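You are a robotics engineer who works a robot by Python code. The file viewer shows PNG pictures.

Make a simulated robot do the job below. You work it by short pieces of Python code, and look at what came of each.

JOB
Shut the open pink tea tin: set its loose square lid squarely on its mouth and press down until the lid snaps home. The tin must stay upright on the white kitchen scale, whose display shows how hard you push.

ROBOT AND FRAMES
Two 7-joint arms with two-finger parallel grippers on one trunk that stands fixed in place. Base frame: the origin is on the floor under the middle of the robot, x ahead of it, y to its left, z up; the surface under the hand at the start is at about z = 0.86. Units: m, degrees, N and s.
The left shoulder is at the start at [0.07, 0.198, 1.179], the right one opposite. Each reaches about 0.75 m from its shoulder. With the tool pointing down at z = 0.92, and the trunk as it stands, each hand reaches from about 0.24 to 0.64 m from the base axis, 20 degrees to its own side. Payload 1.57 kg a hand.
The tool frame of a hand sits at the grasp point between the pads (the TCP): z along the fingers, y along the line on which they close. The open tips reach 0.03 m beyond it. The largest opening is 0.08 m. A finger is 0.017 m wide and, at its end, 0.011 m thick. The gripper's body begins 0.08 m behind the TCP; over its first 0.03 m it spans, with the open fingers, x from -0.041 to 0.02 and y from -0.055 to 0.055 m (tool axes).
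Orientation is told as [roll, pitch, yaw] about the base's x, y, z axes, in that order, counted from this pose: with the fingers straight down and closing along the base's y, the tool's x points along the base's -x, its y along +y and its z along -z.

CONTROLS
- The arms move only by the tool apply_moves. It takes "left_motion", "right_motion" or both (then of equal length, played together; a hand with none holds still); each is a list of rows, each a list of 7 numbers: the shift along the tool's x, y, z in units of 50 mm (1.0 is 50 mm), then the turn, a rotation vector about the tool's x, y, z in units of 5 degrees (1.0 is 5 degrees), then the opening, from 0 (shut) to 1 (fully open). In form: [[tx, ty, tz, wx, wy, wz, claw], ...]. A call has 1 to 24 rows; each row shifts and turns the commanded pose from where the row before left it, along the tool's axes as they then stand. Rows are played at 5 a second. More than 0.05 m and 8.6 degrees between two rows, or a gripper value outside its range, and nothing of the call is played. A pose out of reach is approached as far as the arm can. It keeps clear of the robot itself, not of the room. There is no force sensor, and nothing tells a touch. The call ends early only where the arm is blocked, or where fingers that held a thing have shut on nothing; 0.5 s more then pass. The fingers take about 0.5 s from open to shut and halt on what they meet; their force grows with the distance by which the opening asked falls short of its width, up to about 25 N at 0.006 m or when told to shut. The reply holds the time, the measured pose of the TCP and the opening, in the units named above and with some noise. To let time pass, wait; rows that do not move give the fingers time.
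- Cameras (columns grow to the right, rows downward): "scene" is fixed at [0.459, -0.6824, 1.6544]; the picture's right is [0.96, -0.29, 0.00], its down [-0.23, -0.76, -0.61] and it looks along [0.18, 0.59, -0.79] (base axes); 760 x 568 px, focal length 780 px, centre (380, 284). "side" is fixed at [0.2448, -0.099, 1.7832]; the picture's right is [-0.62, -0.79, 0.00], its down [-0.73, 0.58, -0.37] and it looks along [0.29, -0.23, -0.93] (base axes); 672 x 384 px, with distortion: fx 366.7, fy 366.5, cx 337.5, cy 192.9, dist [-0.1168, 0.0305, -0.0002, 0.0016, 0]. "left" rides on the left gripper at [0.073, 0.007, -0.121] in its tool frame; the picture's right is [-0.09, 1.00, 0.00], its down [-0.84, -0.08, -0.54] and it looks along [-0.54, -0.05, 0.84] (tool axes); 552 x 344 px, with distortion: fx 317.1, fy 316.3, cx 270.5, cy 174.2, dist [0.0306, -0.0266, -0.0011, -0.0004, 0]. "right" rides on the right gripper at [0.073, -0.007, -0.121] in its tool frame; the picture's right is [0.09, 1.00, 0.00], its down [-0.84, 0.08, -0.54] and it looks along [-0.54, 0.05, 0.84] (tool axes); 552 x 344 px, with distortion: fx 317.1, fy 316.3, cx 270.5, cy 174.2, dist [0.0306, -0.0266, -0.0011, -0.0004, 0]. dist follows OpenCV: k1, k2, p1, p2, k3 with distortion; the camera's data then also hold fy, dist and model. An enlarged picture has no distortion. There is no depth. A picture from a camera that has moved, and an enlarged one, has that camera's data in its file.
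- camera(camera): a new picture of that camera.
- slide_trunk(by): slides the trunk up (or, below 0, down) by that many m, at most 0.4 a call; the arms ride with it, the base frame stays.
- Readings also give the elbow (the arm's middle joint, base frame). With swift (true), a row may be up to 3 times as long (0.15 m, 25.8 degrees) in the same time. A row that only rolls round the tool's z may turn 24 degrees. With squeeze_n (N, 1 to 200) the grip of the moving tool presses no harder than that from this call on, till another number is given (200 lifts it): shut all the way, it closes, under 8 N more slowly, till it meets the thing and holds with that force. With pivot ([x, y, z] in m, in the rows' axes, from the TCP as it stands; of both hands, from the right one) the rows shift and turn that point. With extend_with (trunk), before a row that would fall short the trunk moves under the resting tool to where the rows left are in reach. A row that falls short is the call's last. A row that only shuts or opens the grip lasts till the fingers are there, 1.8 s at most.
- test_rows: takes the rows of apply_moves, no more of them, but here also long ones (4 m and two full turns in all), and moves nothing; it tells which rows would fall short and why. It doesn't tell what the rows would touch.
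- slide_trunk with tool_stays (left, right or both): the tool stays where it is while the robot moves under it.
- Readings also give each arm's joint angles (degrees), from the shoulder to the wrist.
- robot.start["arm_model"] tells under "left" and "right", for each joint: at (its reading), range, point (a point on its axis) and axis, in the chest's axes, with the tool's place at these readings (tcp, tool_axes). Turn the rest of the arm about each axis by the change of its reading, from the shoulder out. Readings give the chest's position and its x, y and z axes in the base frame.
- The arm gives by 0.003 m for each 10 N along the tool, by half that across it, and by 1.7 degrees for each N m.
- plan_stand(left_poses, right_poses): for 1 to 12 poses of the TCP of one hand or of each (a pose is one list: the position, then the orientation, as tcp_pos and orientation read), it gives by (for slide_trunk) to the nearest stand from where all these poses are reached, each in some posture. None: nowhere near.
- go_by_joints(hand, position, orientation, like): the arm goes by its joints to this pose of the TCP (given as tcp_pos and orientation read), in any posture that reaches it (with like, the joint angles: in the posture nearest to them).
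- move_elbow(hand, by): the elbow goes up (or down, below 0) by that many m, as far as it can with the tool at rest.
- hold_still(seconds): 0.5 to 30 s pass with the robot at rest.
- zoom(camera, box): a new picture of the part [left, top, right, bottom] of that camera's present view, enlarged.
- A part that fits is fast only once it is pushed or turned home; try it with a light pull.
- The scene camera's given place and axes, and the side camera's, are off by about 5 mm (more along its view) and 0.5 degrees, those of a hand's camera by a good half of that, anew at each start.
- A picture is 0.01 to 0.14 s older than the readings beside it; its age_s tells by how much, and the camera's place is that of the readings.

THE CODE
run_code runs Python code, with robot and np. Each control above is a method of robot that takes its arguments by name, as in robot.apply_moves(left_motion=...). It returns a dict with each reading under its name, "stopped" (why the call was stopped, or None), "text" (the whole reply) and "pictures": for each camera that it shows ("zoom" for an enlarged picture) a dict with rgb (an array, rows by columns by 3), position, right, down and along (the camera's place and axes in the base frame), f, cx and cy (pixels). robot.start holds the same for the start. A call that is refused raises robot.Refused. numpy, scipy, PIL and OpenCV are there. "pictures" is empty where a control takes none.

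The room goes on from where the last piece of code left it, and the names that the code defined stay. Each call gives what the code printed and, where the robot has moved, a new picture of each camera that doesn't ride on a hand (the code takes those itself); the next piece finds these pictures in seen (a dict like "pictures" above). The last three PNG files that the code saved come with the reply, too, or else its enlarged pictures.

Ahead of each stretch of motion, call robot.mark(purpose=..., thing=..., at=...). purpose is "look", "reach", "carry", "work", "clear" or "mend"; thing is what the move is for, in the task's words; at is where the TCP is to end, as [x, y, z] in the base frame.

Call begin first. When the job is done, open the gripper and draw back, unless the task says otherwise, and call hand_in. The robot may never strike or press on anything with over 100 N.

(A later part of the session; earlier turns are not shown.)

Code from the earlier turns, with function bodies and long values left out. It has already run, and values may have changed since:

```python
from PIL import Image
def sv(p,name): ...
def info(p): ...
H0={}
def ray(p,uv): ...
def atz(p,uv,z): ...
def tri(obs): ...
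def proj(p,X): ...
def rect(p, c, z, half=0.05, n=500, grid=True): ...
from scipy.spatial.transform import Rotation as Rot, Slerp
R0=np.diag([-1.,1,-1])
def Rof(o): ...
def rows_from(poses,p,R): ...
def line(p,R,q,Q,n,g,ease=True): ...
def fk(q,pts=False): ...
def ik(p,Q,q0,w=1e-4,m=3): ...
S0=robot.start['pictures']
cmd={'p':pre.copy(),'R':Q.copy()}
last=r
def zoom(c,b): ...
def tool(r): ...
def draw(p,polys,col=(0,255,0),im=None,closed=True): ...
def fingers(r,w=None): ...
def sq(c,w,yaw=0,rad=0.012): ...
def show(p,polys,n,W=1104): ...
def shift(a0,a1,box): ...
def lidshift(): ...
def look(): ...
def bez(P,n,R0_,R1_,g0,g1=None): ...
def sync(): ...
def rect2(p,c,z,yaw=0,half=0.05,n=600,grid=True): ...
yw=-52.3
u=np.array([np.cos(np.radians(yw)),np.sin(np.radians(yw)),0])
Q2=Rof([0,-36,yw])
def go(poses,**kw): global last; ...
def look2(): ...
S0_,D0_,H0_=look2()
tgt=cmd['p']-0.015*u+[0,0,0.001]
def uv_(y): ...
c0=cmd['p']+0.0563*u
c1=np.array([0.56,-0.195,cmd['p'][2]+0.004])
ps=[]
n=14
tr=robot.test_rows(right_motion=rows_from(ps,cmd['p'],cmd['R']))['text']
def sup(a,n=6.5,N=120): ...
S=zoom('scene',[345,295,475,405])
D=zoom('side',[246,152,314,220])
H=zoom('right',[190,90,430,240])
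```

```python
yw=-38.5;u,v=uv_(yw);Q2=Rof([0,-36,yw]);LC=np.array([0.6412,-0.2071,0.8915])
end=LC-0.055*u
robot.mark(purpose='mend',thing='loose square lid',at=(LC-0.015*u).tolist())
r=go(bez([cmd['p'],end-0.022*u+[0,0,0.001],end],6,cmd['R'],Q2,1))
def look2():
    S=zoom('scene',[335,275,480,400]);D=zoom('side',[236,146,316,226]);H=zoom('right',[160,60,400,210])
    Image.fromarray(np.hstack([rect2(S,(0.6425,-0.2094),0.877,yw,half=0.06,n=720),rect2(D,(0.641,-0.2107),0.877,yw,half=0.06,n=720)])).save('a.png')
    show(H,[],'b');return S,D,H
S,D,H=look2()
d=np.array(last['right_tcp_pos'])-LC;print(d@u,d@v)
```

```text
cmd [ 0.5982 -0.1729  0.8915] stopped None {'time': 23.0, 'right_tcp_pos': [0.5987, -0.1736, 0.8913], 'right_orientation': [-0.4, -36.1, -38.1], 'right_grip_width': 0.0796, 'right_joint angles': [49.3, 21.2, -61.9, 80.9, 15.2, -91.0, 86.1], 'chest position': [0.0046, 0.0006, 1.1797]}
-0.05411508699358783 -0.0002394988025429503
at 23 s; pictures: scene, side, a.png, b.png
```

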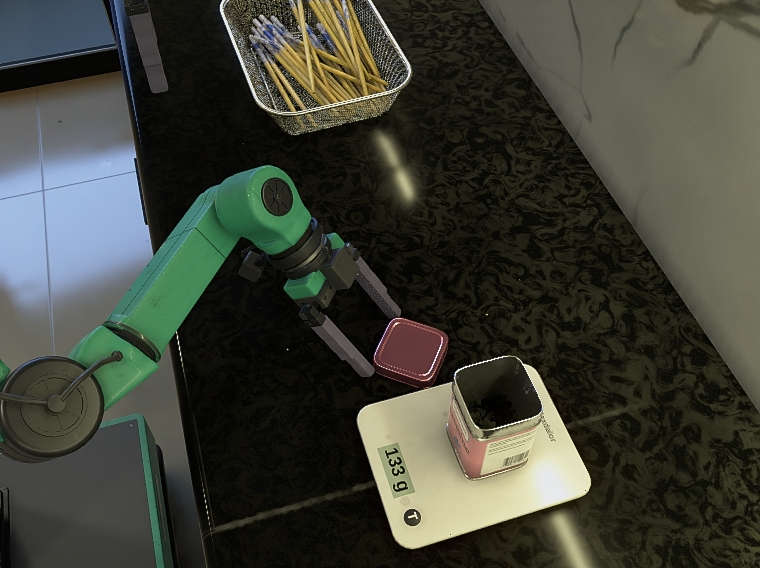

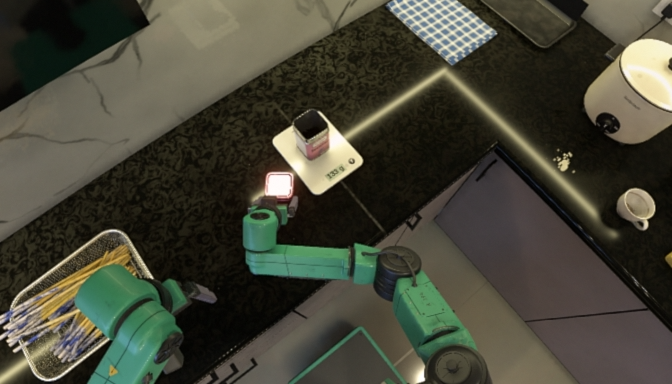

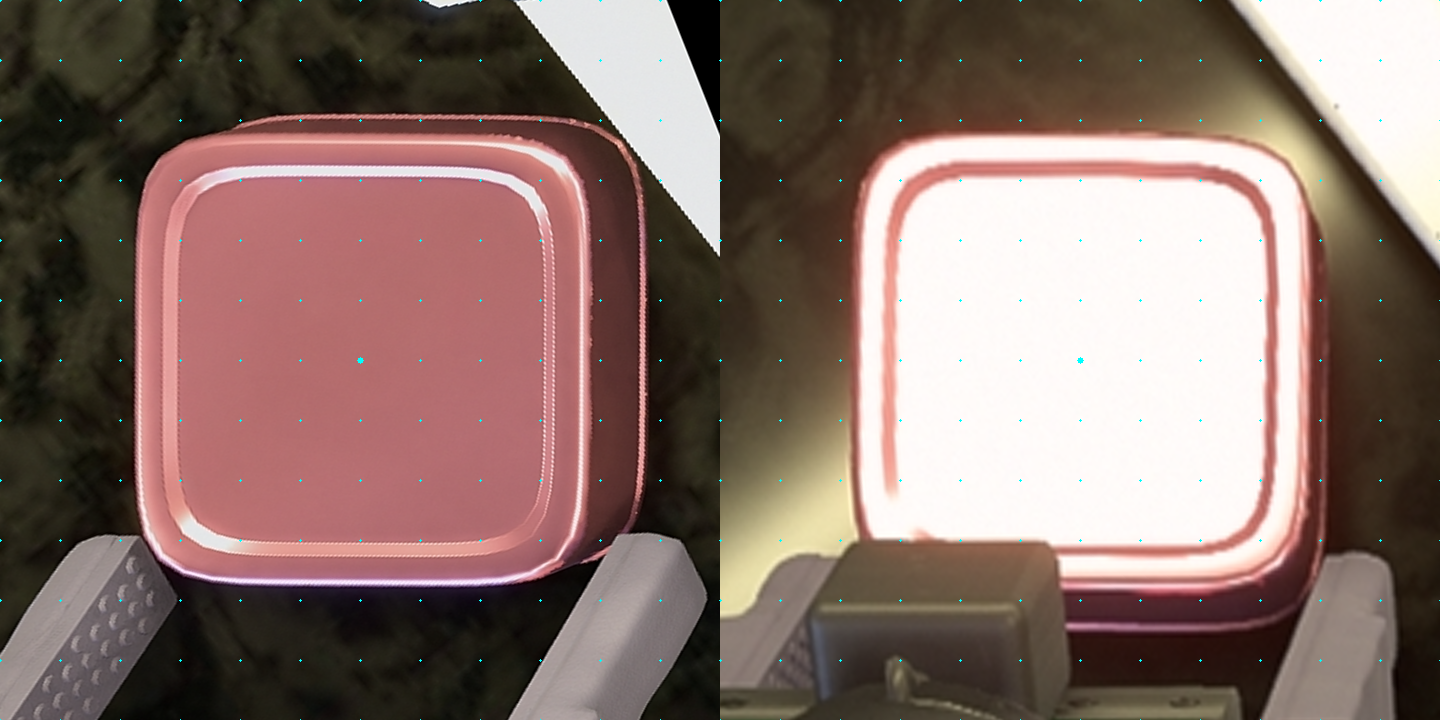

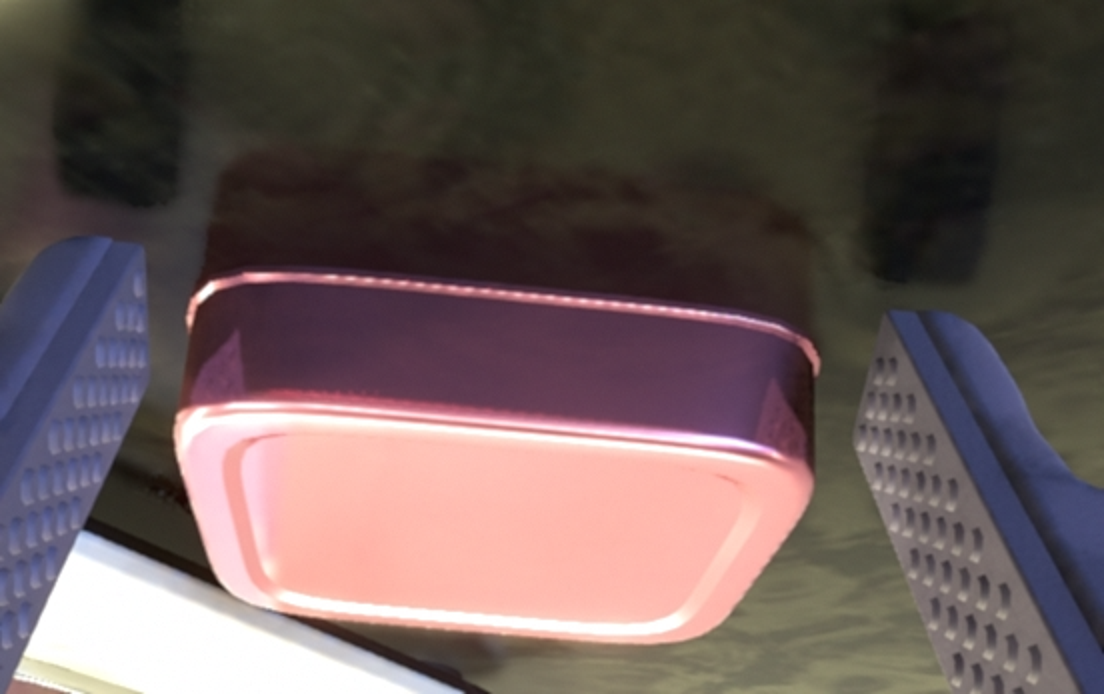

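```python
p0=cmd['p'].copy()
ps=[(p0+a_*u+b_*v+[0,0,0.0003],Q2,1) for a_,b_ in [(0.003,-0.0005),(0.006,-0.0006),(0.009,-0.0006),(0.012,-0.0006),(0.015,-0.0006)]]
r=go(ps)
S,D,H=look2()
d=np.array(last['right_tcp_pos'])-LC;print(d@u,d@v)
```

```text
cmd [ 0.6095 -0.1827  0.8918] stopped None {'time': 24.3, 'right_tcp_pos': [0.6108, -0.1825, 0.8914], 'right_orientation': [-0.4, -36.1, -38.1], 'right_grip_width': 0.0796, 'right_joint angles': [50.5, 20.9, -61.6, 77.5, 15.8, -88.8, 84.6], 'chest position': [0.0046, 0.0006, 1.1797]}
-0.039105148029598816 0.00032771570478576714
at 24 s; pictures: scene, side, a.png, b.png
```

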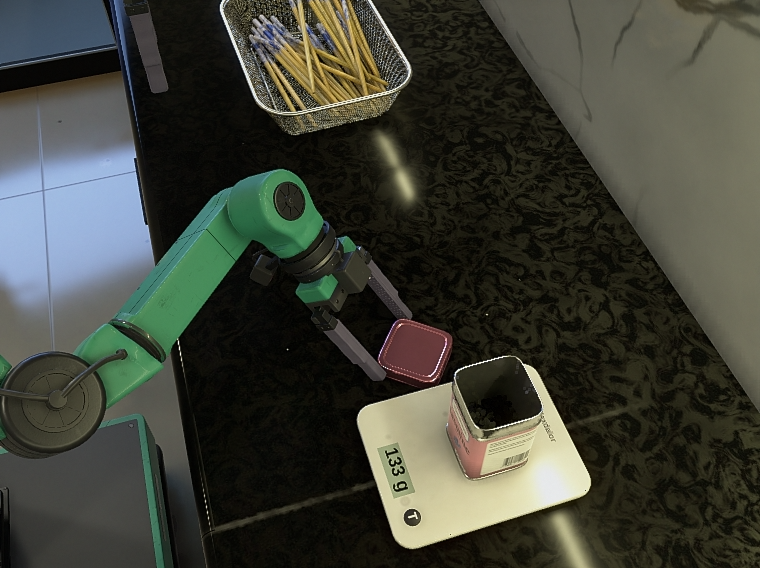

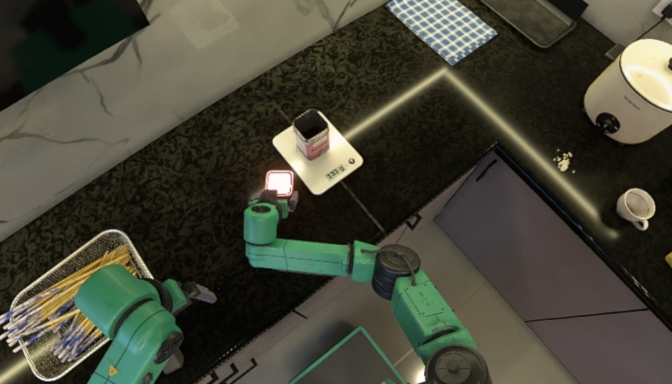

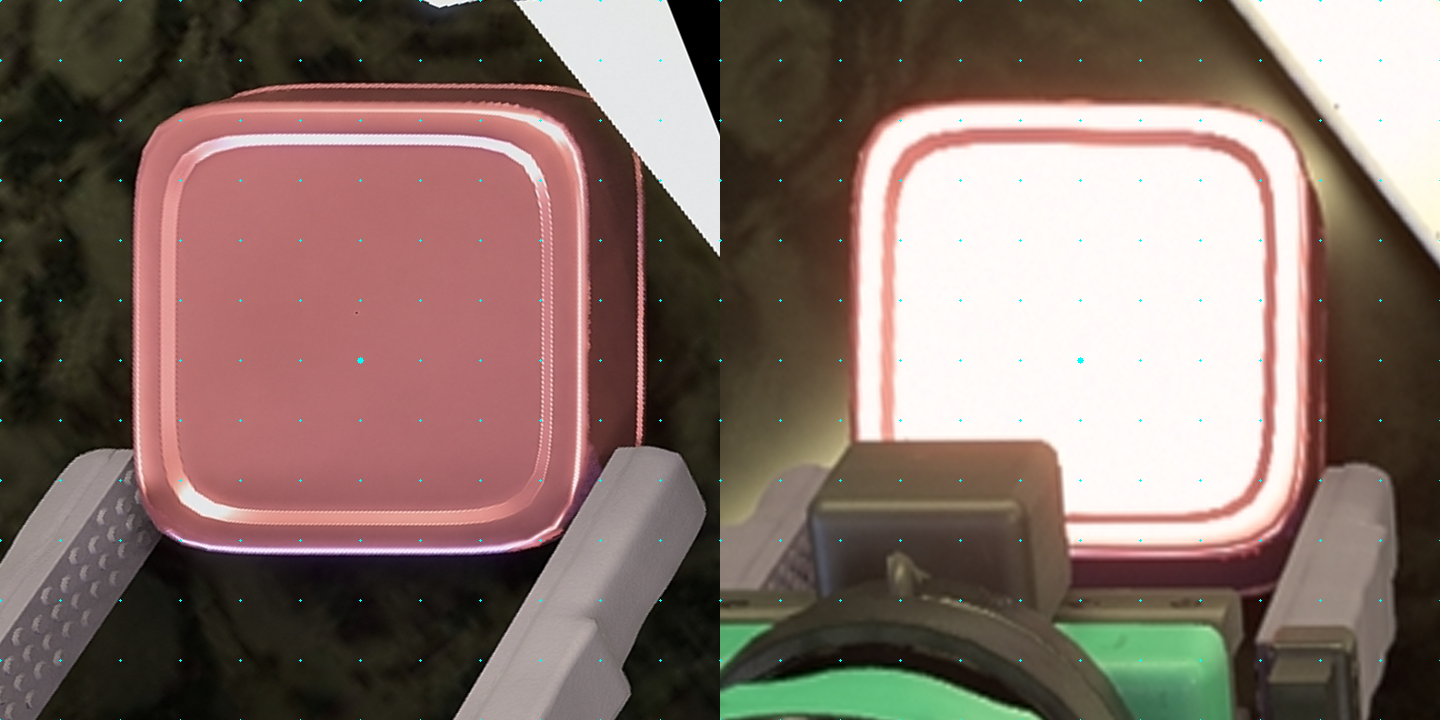

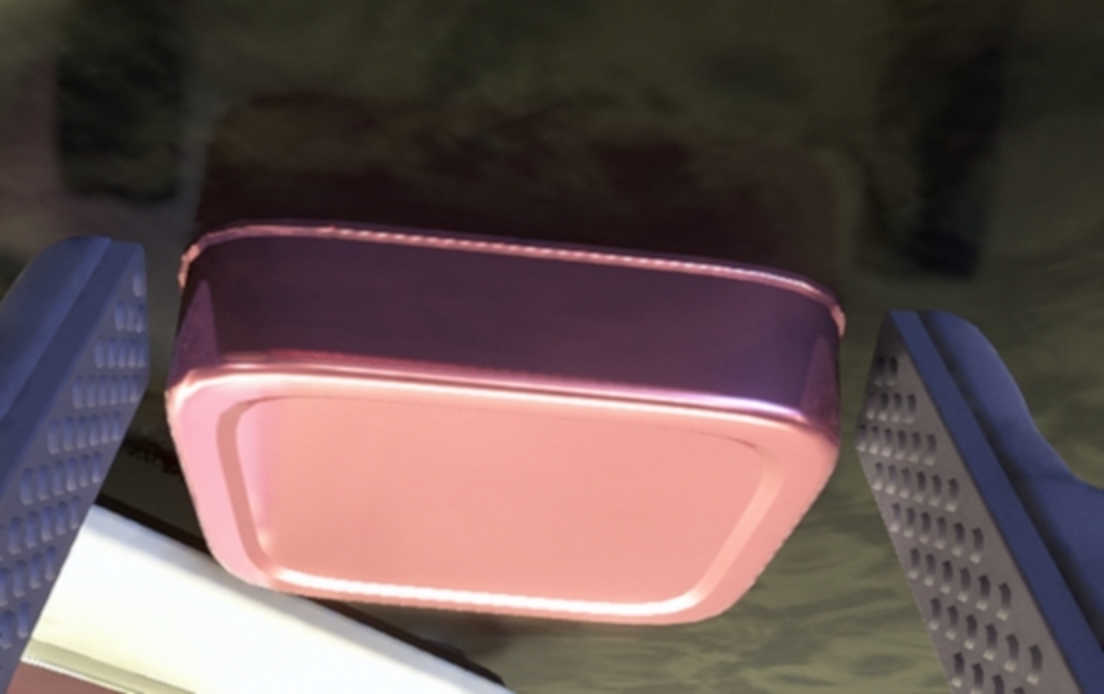

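```python
SA=robot.camera(camera='scene')['pictures']['scene']
E1=zoom('scene',[160,420,260,568]);E2=zoom('side',[330,180,450,270]);E3=robot.camera(camera='left')['pictures']['left']
Image.fromarray(np.hstack([rect2(E1,(0.37,-0.31),0.8585,0,half=0.06,n=720),rect2(E2,(0.37,-0.36),0.8585,0,half=0.06,n=720)])).save('a.png')
show(E2,[],'b')
Image.fromarray(np.hstack([rect2(S0['scene'],(0.37,-0.25),0.8585,0,half=0.25,n=500,grid=False),rect2(S0['side'],(0.37,-0.25),0.8585,0,half=0.25,n=500,grid=False),rect2(H0['right'],(0.37,-0.25),0.8585,0,half=0.25,n=500,grid=False)])).save('c.png')
```

```text
at 24 s; pictures: a.png, b.png, c.png
```

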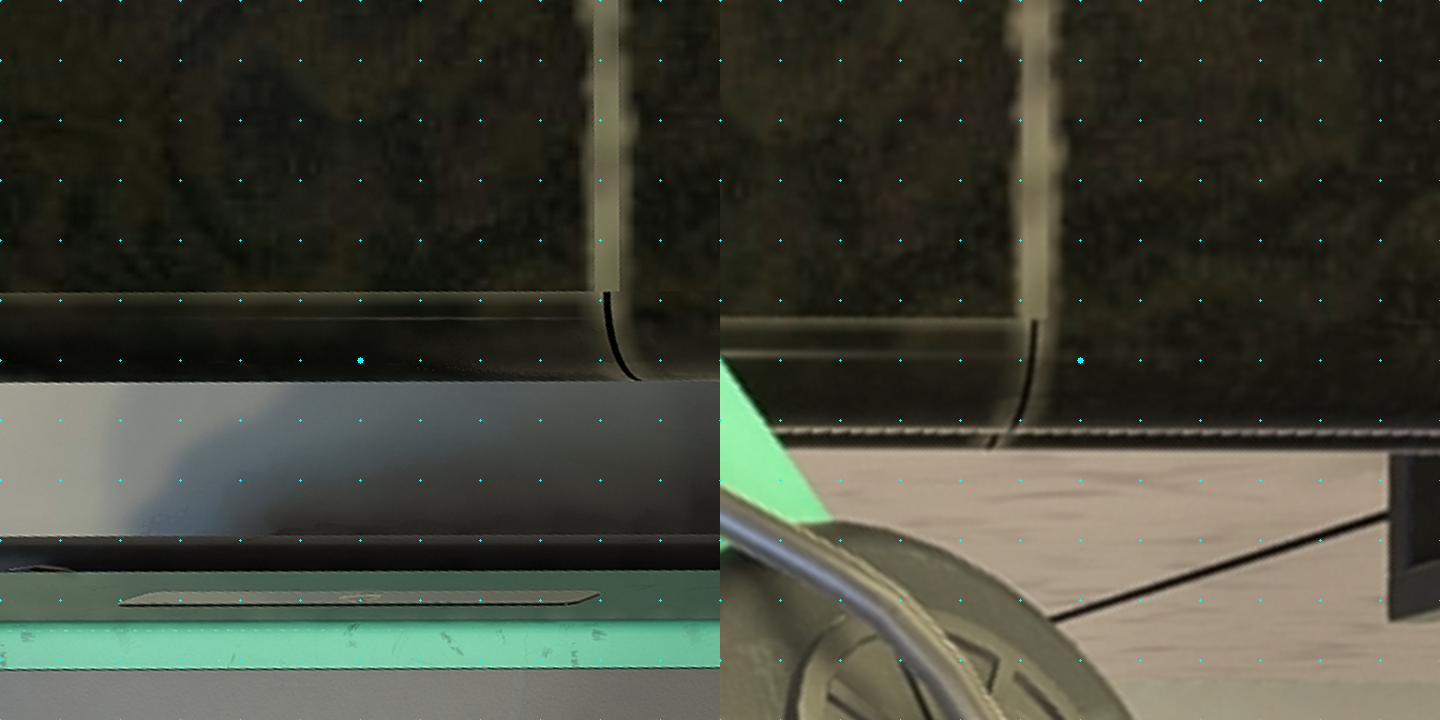

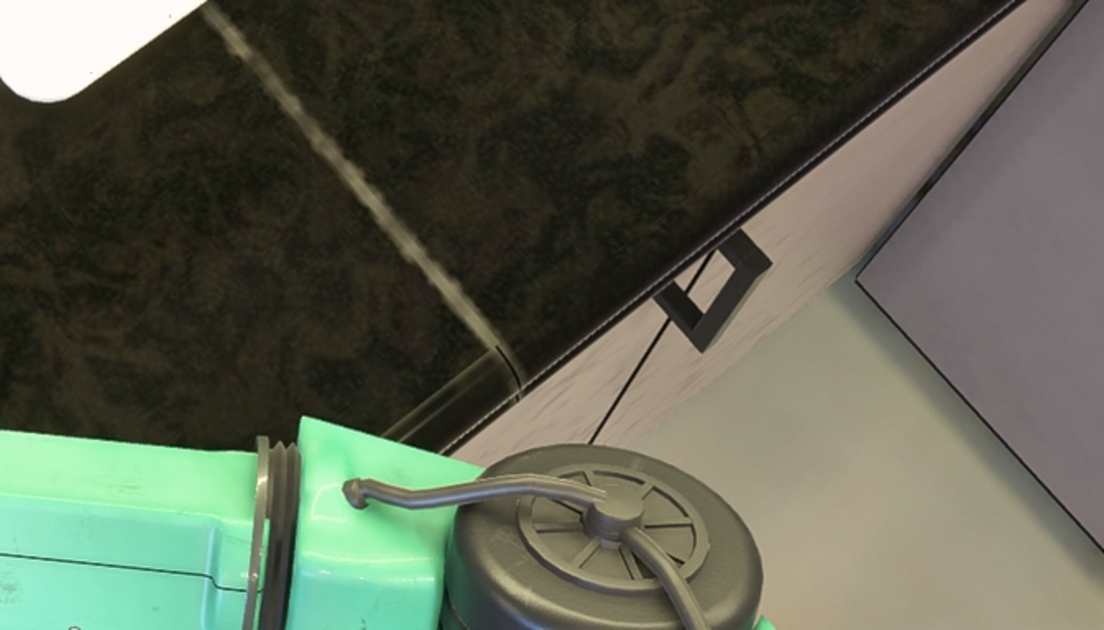

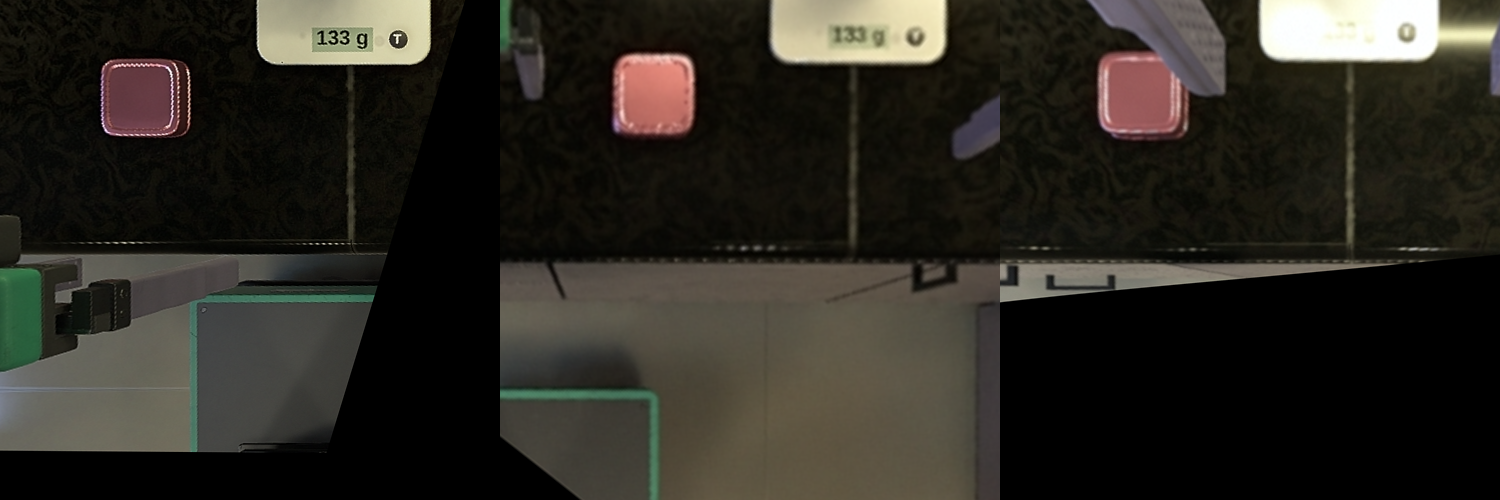

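```python
def Hor(side,pitch=0,yaw=0):
    z=np.array([1.,0,0]);x=np.array([0,side*1.,0]);R=np.c_[x,np.cross(z,x),z]
    return Rot.from_euler('yz',[pitch,yaw],degrees=True).as_matrix()@R   # pitch>0: tips down
def eul(R): return Rot.from_matrix(R@R0).as_euler('xyz',degrees=True)
LC=np.array([0.6455,-0.2101,0.877])
def dragpose(c,yaw,pitch,dz=0,off=0.012):
    R=Rof([0,-pitch,yaw]);uu,_=uv_(yaw)
    tip=np.array([c[0],c[1],0.877+dz])+off*uu
    return tip-R@np.array([0.0085,0,0.03]),R
for yE in (-0.25,-0.295):
  for side in (1,-1):
    Hh=Hor(side);d1=dragpose(LC,-38.7,36);d2=dragpose((0.5,-0.2),0,36);d3=dragpose((0.384,yE),0,20)
    mid=Slerp([0,1],Rot.from_matrix([d3[1],Hh]))(0.5).as_matrix()
    ps=[(*d1,.6),(*d2,.6),(*d3,.6),(np.array([0.33,yE-0.06,0.90]),mid,.6),(np.array([0.30,yE,0.868]),Hh,.6),(np.array([0.326,yE,0.868]),Hh,.6),(np.array([0.42,yE,0.91]),Hh,.6),(np.array([0.52,-0.33,1.03]),Hh,.6),(np.array([0.61,-0.35,1.0]),Hh,.6)]
    print(yE,side,robot.test_rows(right_motion=rows_from(ps,cmd['p'],cmd['R']))['text'])
    q=np.array(last['right_joint angles']);pp,RR=cmd['p'],cmd['R']
    for p,R,_ in ps:
        for p_,R_,_ in line(pp,RR,p,R,4,1,False): q,e=ik(p_,R_,q)
        pp,RR=p,R
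        print('  ',q.round(0),round(e,4),fk(q,True)[2][3].round(2))
```

```text
-0.25 1 right hand would fall short: row 4, 5, 6, 7, 8 (row 4: the arm would meet the robot's body; short by 0.054 m and 33.0 degrees; another posture of the arm reaches the last pose; with extend_with the robot looks for a place from which the rows are in reach)
   [ 57.  18. -61.  64.  20. -82.  79.] 0.0 [ 0.28 -0.25  1.06]
   [ 32.  59. -57. 125.  26. -71.  63.] 0.0 [ 0.16 -0.4   1.06]
   [ -7.  49. -10. 141.  36. -96.  41.] 0.0003 [ 0.08 -0.38  1.01]
   [-13. -20.  51. 141.  53. -94.  -3.] 0.1959 [ 0.03 -0.13  0.94]
   [-59. -20.  26. 131. 128. -39. -31.] 0.0 [-0.12 -0.12  1.03]
   [-55. -17.  24. 130. 125. -33. -28.] 0.0 [-0.11 -0.14  1.02]
   [-44.  16.  11. 133. 124.   3. -15.] 0.0 [-0.08 -0.27  0.99]
   [-34.  66.  23. 127. 161.  25.  -5.] 0.0 [ 0.04 -0.43  1.09]
   [ 10.  60. -13. 100. 161.  15. -11.] 0.0 [ 0.12 -0.41  1.06]
-0.25 -1 right hand would fall short: row 4, 5, 6, 7, 8 (row 4: the arm would meet the robot's body; short by 0.051 m and 31.0 degrees; another posture of the arm reaches the last pose; with extend_with the robot looks for a place from which the rows are in reach)
   [ 57.  18. -61.  64.  20. -82.  79.] 0.0 [ 0.28 -0.25  1.06]
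   [ 32.  59. -57. 125.  26. -71.  63.] 0.0 [ 0.16 -0.4   1.06]
   [ -7.  49. -10. 141.  36. -96.  41.] 0.0003 [ 0.08 -0.38  1.01]
   [-63.  29.   2. 141. -41. -40.  17.] 0.0852 [-0.11 -0.32  1.06]
   [-57. -19.  10. 114. -34.  40. -63.] 0.0 [-0.12 -0.12  1.03]
   [-52. -17.  10. 114. -35.  35. -63.] 0.0 [-0.1  -0.13  1.01]
   [-38.  -9.   5. 116. -40.  16. -55.] 0.0 [-0.06 -0.16  0.97]
   [-19.  31.   6. 118. -22. -12. -37.] 0.0 [ 0.03 -0.33  0.97]
   [  4.  29.  -4.  91. -20.  -5. -40.] 0.0 [ 0.11 -0.32  0.96]
-0.295 1 every row is in reach
   [ 57.  18. -61.  64.  20. -82.  79.] 0.0 [ 0.28 -0.25  1.06]
   [ 32.  59. -57. 125.  26. -71.  63.] 0.0 [ 0.16 -0.4   1.06]
   [ 29.  96. -53. 141.  56. -59.  57.] 0.0 [ 0.08 -0.45  1.19]
   [  83.  131. -136.  133.   13.    6.   93.] 0.0 [-0.08 -0.4   1.18]
   [  54.   80. -142.  130.   97.   94.   44.] 0.0 [ 0.11 -0.44  1.13]
   [  57.   80. -139.  130.  101.   90.   44.] 0.0 [ 0.11 -0.44  1.13]
   [  70.   84. -129.  131.  116.   72.   41.] 0.0 [ 0.11 -0.44  1.15]
   [  87.   94. -109.  130.  146.   41.   26.] 0.0 [ 0.08 -0.45  1.17]
   [  84.   73. -109.  104.  140.   39.   39.] 0.0 [ 0.17 -0.43  1.16]
-0.295 -1 every row is in reach
   [ 57.  18. -61.  64.  20. -82.  79.] 0.0 [ 0.28 -0.25  1.06]
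   [ 32.  59. -57. 125.  26. -71.  63.] 0.0 [ 0.16 -0.4   1.06]
   [ 29.  96. -53. 141.  56. -59.  57.] 0.0 [ 0.08 -0.45  1.19]
   [-44. 139. -44. 139. -38. -74. 121.] 0.0 [ 0.21 -0.38  1.29]
   [-49.  75. -31. 106. -98. -76.  66.] 0.0 [ 0.03 -0.44  1.11]
   [-45.  74. -30. 105. -97. -71.  66.] 0.0 [ 0.03 -0.43  1.1 ]
   [-33.  74. -24. 108. -88. -56.  61.] 0.0 [ 0.05 -0.44  1.1 ]
   [-25.  99. -17. 111. -63. -47.  64.] 0.0 [ 0.11 -0.45  1.2 ]
   [-63. 131.   4.  86. -49. -57.  90.] 0.0 [ 0.23 -0.39  1.23]
at 24 s; pictures: scene, side
```

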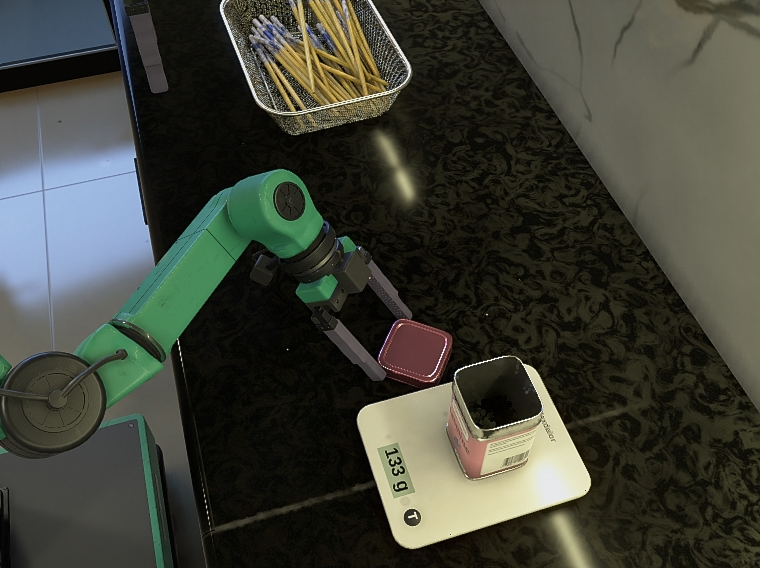

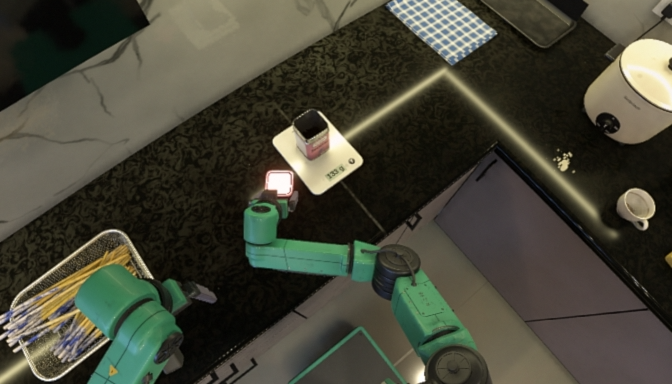

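```python
yw=-38.7;u,v=uv_(yw);p0=cmd['p'].copy()
d1,Q2=dragpose(LC,yw,36,dz=-0.002)
print(d1-p0)
ps=[(p0-0.005*u+[0,0,0.006],Q2,1),(p0-0.005*u+[0,0,0.018],Q2,1),(p0+0.004*u+[0,0,0.026],Q2,1),(p0+0.018*u+[0,0,0.028],Q2,.62),(d1-0.006*u+[0,0,0.011],Q2,.62),(d1+[0,0,0.006],Q2,.62),(d1+[0,0,0.002],Q2,.62),(d1,Q2,.62)]
robot.mark(purpose='mend',thing='loose square lid',at=d1.tolist())
r=go(ps,squeeze_n=200)
S,D,H=look2()
cs=[((0.641,-0.2085),-37.5),((0.632,-0.206),-35),((0.621,-0.2035),-32),((0.612,-0.202),-29.5),((0.607,-0.2015),-28)]
ps=[(*dragpose(c,y,36,dz=-0.002),.62) for c,y in cs]
robot.mark(purpose='carry',thing='loose square lid',at=dragpose((0.384,-0.305),0,20)[0].tolist())
r=go(ps)
H2=zoom('right',[160,60,400,210]);show(H2,[],'c')
```

```text
[ 0.0369 -0.0282  0.0125]
cmd [ 0.6465 -0.2109  0.9043] stopped None {'time': 26.2, 'right_tcp_pos': [0.6479, -0.2122, 0.9072], 'right_orientation': [0.1, -36.2, -38.9], 'right_grip_width': 0.0497, 'right_joint angles': [56.3, 18.4, -60.0, 65.2, 18.5, -82.9, 78.7], 'chest position': [0.0028, 0.0008, 1.1799]}
cmd [ 0.6081 -0.2021  0.9043] stopped None {'time': 27.5, 'right_tcp_pos': [0.6102, -0.2012, 0.9057], 'right_orientation': [-0.1, -36.8, -28.1], 'right_grip_width': 0.0496, 'right_joint angles': [49.0, 29.6, -60.0, 87.2, 19.2, -84.1, 75.6], 'chest position': [0.0032, 0.0005, 1.1797]}
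at 28 s; pictures: scene, side, a.png, b.png, c.png
```

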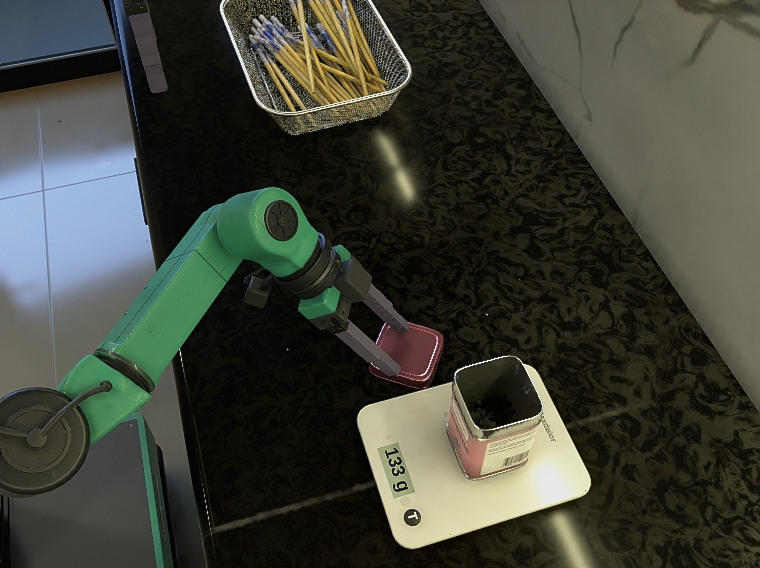

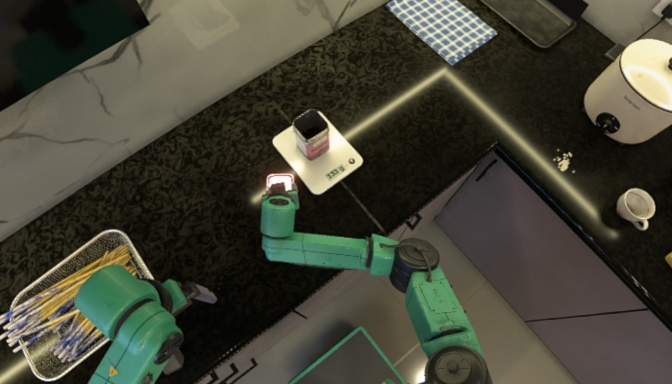

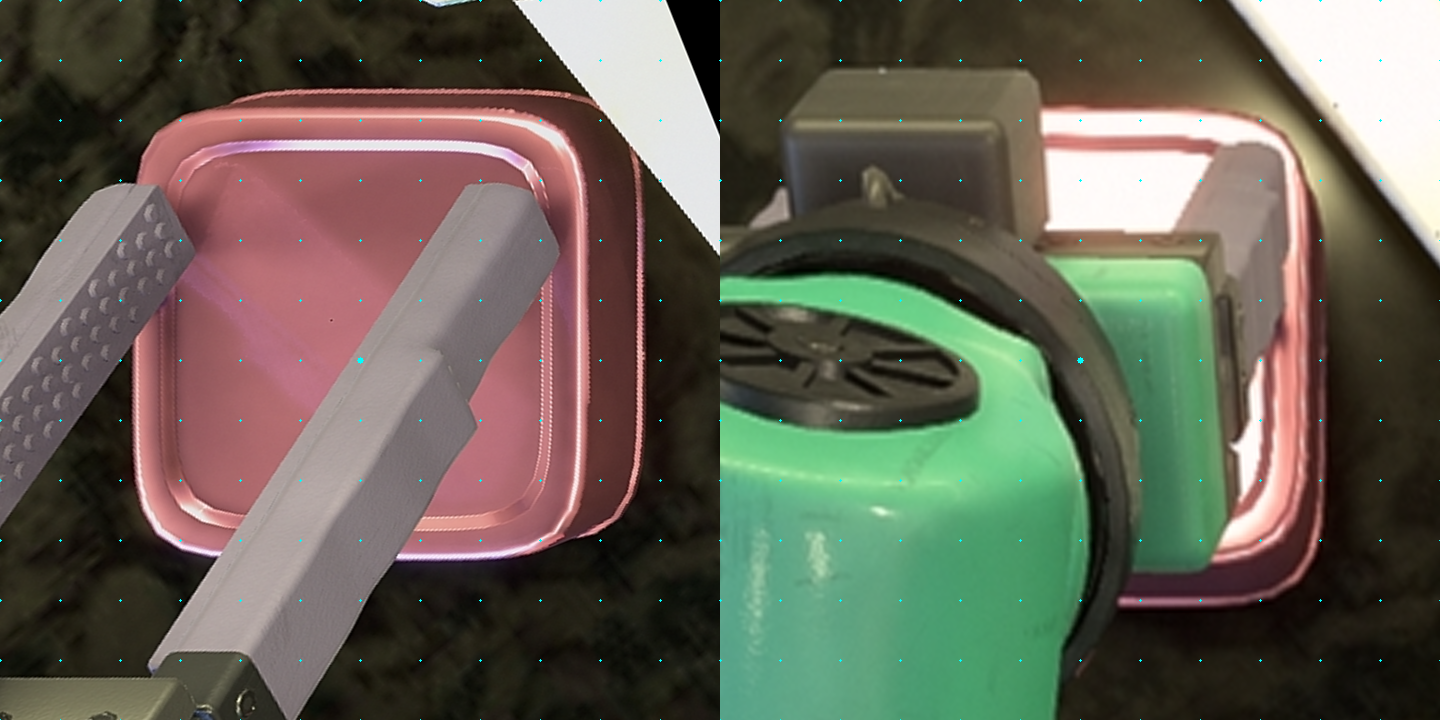

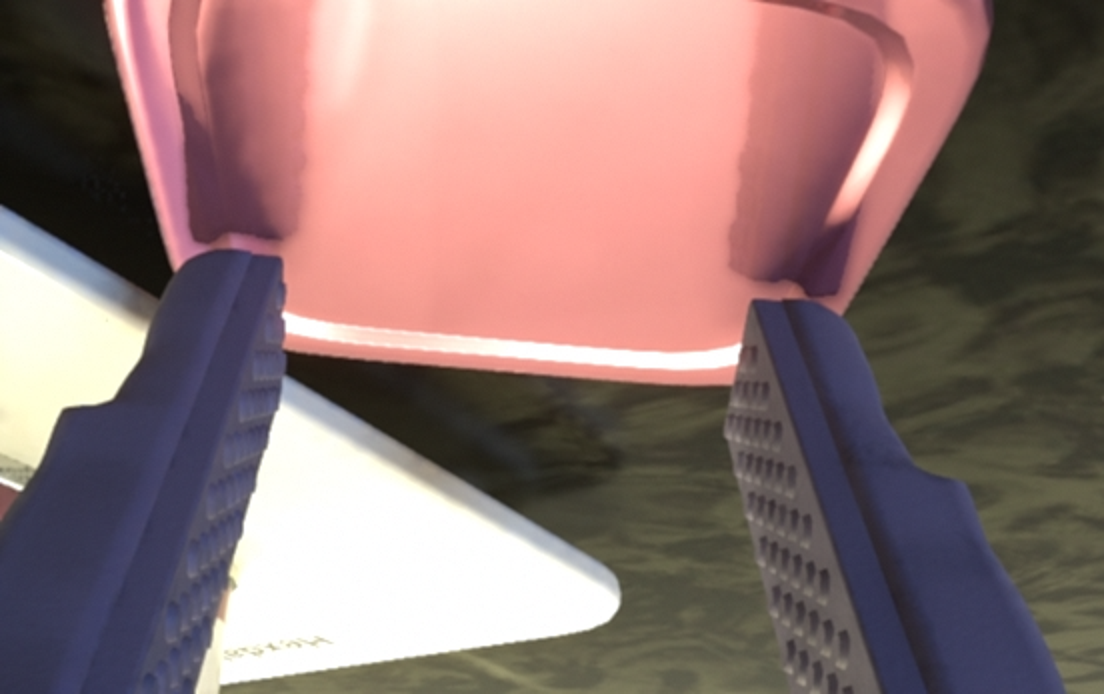

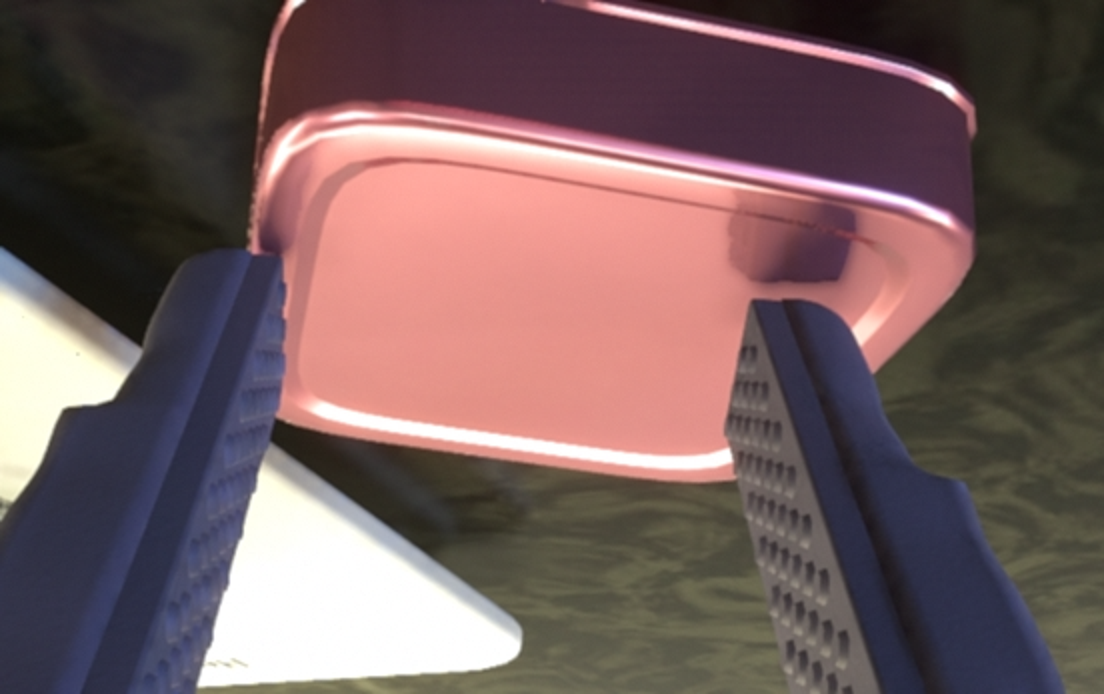

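```python
S=zoom('scene',[345,295,475,405])
Image.fromarray(np.hstack([rect2(S,(0.635,-0.2095),0.877,-38,half=0.06,n=720),rect2(H2,(0.634,-0.207),0.877,-38,half=0.06,n=720)])).save('a.png')
```

```text
at 28 s; pictures: a.png
```

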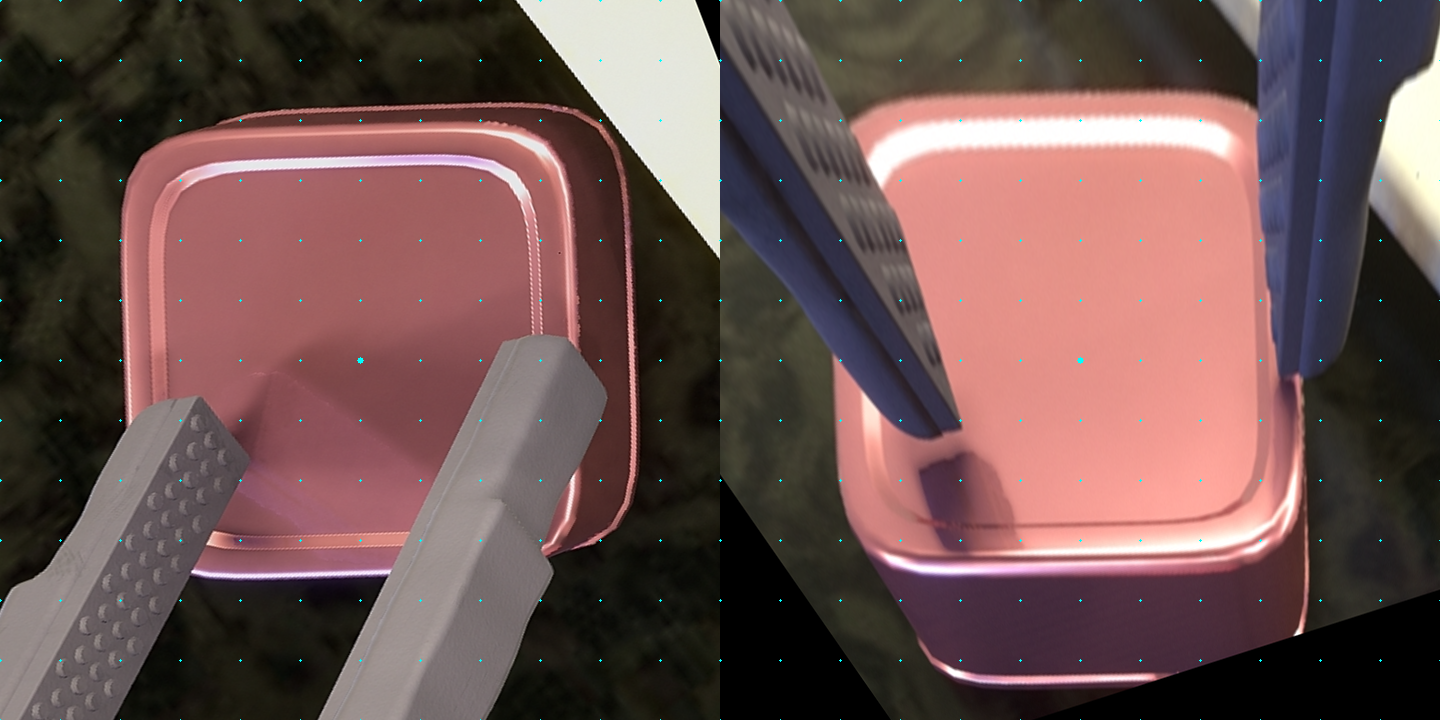

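```python
def hook(c,yaw,pitch,m=0,z=0.864):
    R=Rof([0,-pitch,yaw]);uu,_=uv_(yaw)
    tip=np.array([c[0],c[1],z])+(0.0325+0.013*np.tan(np.radians(pitch))+m)*uu
    return tip-R@np.array([0.0085,0,0.03]),R
C0=np.array([0.6363,-0.2062])
h0,Qh=hook(C0,8,34,m=0.005)
ps=bez([cmd['p'],cmd['p']+[0,0,0.025],h0+[-0.01,0,0.04],h0+[0,0,0.02]],9,cmd['R'],Qh,.62)+[(h0+[0,0,dz],Qh,.62) for dz in (0.012,0.004,0)]
B=bez([[*C0,0],[0.50,-0.198,0],[0.47,-0.215,0],[0.394,-0.295,0]],20,Qh,Qh,0,1)
ps2=[(*hook(c,8+37*s,34-16*s),.62) for c,_,s in B]
print(np.array([np.r_[c[:2],8+37*s] for c,_,s in B]))
tr=robot.test_rows(right_motion=rows_from(ps[2::3]+ps2,cmd['p'],cmd['R']))['text'];print(tr)
if 'short' not in tr:
    robot.mark(purpose='mend',thing='loose square lid',at=h0.tolist())
    r=go(ps)
    sv(zoom('scene',[345,285,485,405]),'a.png');show(zoom('right',[140,10,420,185]),[],'b')
```

```text
[[ 0.6291 -0.2058  8.6637]
 [ 0.6182 -0.2052  9.702 ]
 [ 0.6044 -0.2047 11.0733]
 [ 0.5889 -0.2044 12.736 ]
 [ 0.5722 -0.2044 14.6484]
 [ 0.5553 -0.2051 16.769 ]
 [ 0.5385 -0.2066 19.0561]
 [ 0.5224 -0.2091 21.468 ]
 [ 0.507  -0.2127 23.9632]
 [ 0.4925 -0.2175 26.5   ]
 [ 0.4789 -0.2236 29.0368]
 [ 0.4661 -0.2309 31.532 ]
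 [ 0.4539 -0.2392 33.9439]
 [ 0.4423 -0.2482 36.231 ]
 [ 0.4314 -0.2578 38.3516]
 [ 0.4212 -0.2673 40.264 ]
 [ 0.4121 -0.2763 41.9267]
 [ 0.4042 -0.2844 43.298 ]
 [ 0.398  -0.2908 44.3363]
 [ 0.394  -0.295  45.    ]]
every row is in reach
cmd [ 0.6725 -0.2011  0.8936] stopped None {'time': 30.8, 'right_tcp_pos': [0.6732, -0.2005, 0.8946], 'right_orientation': [0.1, -34.1, 8.1], 'right_grip_width': 0.0499, 'right_joint angles': [56.3, 29.1, -58.5, 69.3, 43.1, -60.1, 27.5], 'chest position': [0.0036, 0.0, 1.1792]}
at 31 s; pictures: scene, side, a.png, b.png
```

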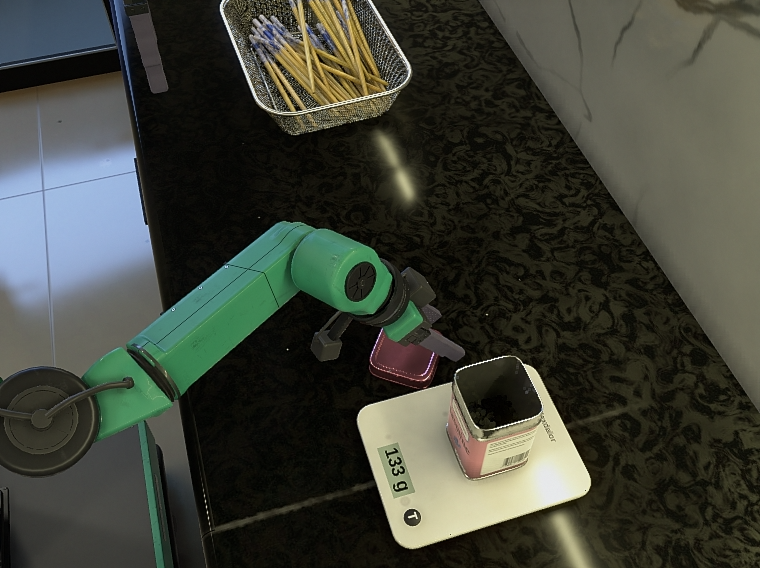

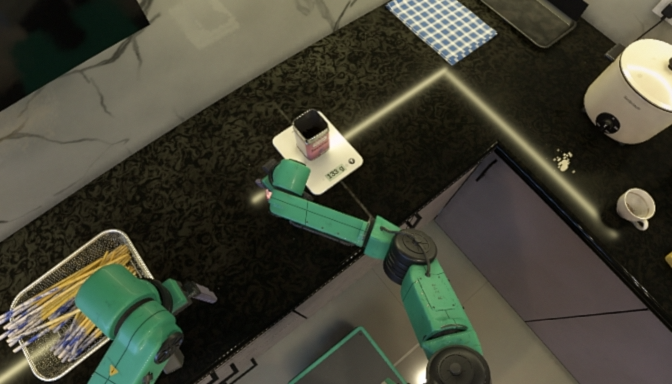

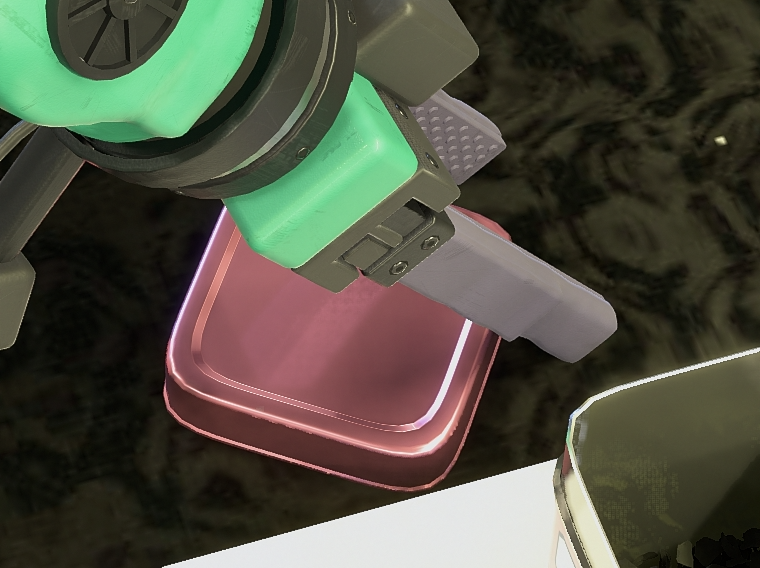

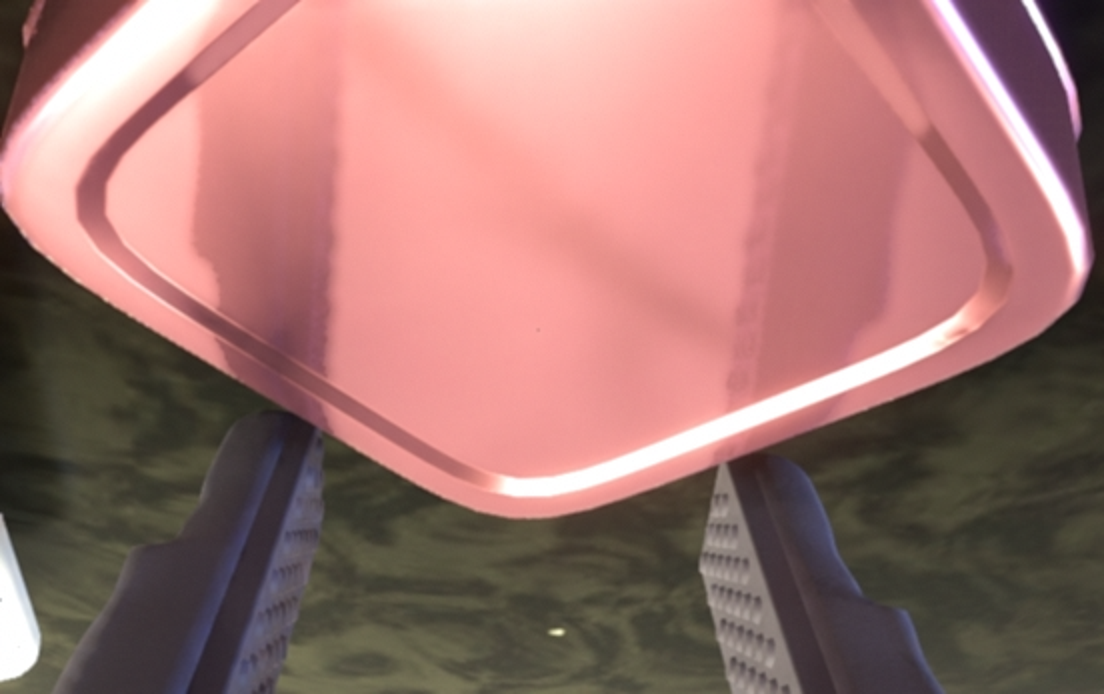

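```python
B=bez([[*C0,0],[0.51,-0.198,0],[0.475,-0.215,0],[0.412,-0.277,0]],20,Qh,Qh,0,1)
ps2=[(*hook(c,8+37*s,34-14*s,z=0.863),.62) for c,_,s in B]
tr=robot.test_rows(right_motion=rows_from(ps2,cmd['p'],cmd['R']))['text'];print(tr)
def look3(c=(0.40,-0.29)):
    S=zoom('scene',[150,405,310,560]);D=zoom('side',[325,205,395,275]);H=zoom('right',[140,10,420,185])
    Image.fromarray(np.hstack([rect2(S,c,0.877,0,half=0.07,n=700),rect2(D,c,0.877,0,half=0.07,n=700)])).save('a.png')
    Image.fromarray(rect2(H,c,0.877,0,half=0.07,n=700)).save('b.png');return S,D,H
if 'short' not in tr:
    robot.mark(purpose='carry',thing='loose square lid',at=hook((0.384,-0.305),45,20)[0].tolist())
    r=go(ps2)
    S,D,H=look3((0.41,-0.28))
```

```text
every row is in reach
cmd [ 0.4367 -0.2523  0.8941] stopped None {'time': 35.3, 'right_tcp_pos': [0.4377, -0.2512, 0.894], 'right_orientation': [-0.2, -19.9, 44.7], 'right_grip_width': 0.0499, 'right_joint angles': [35.6, 79.0, -51.2, 126.3, 73.4, -63.4, 0.3], 'chest position': [0.002, -0.0002, 1.1788]}
at 35 s; pictures: scene, side, a.png, b.png
```

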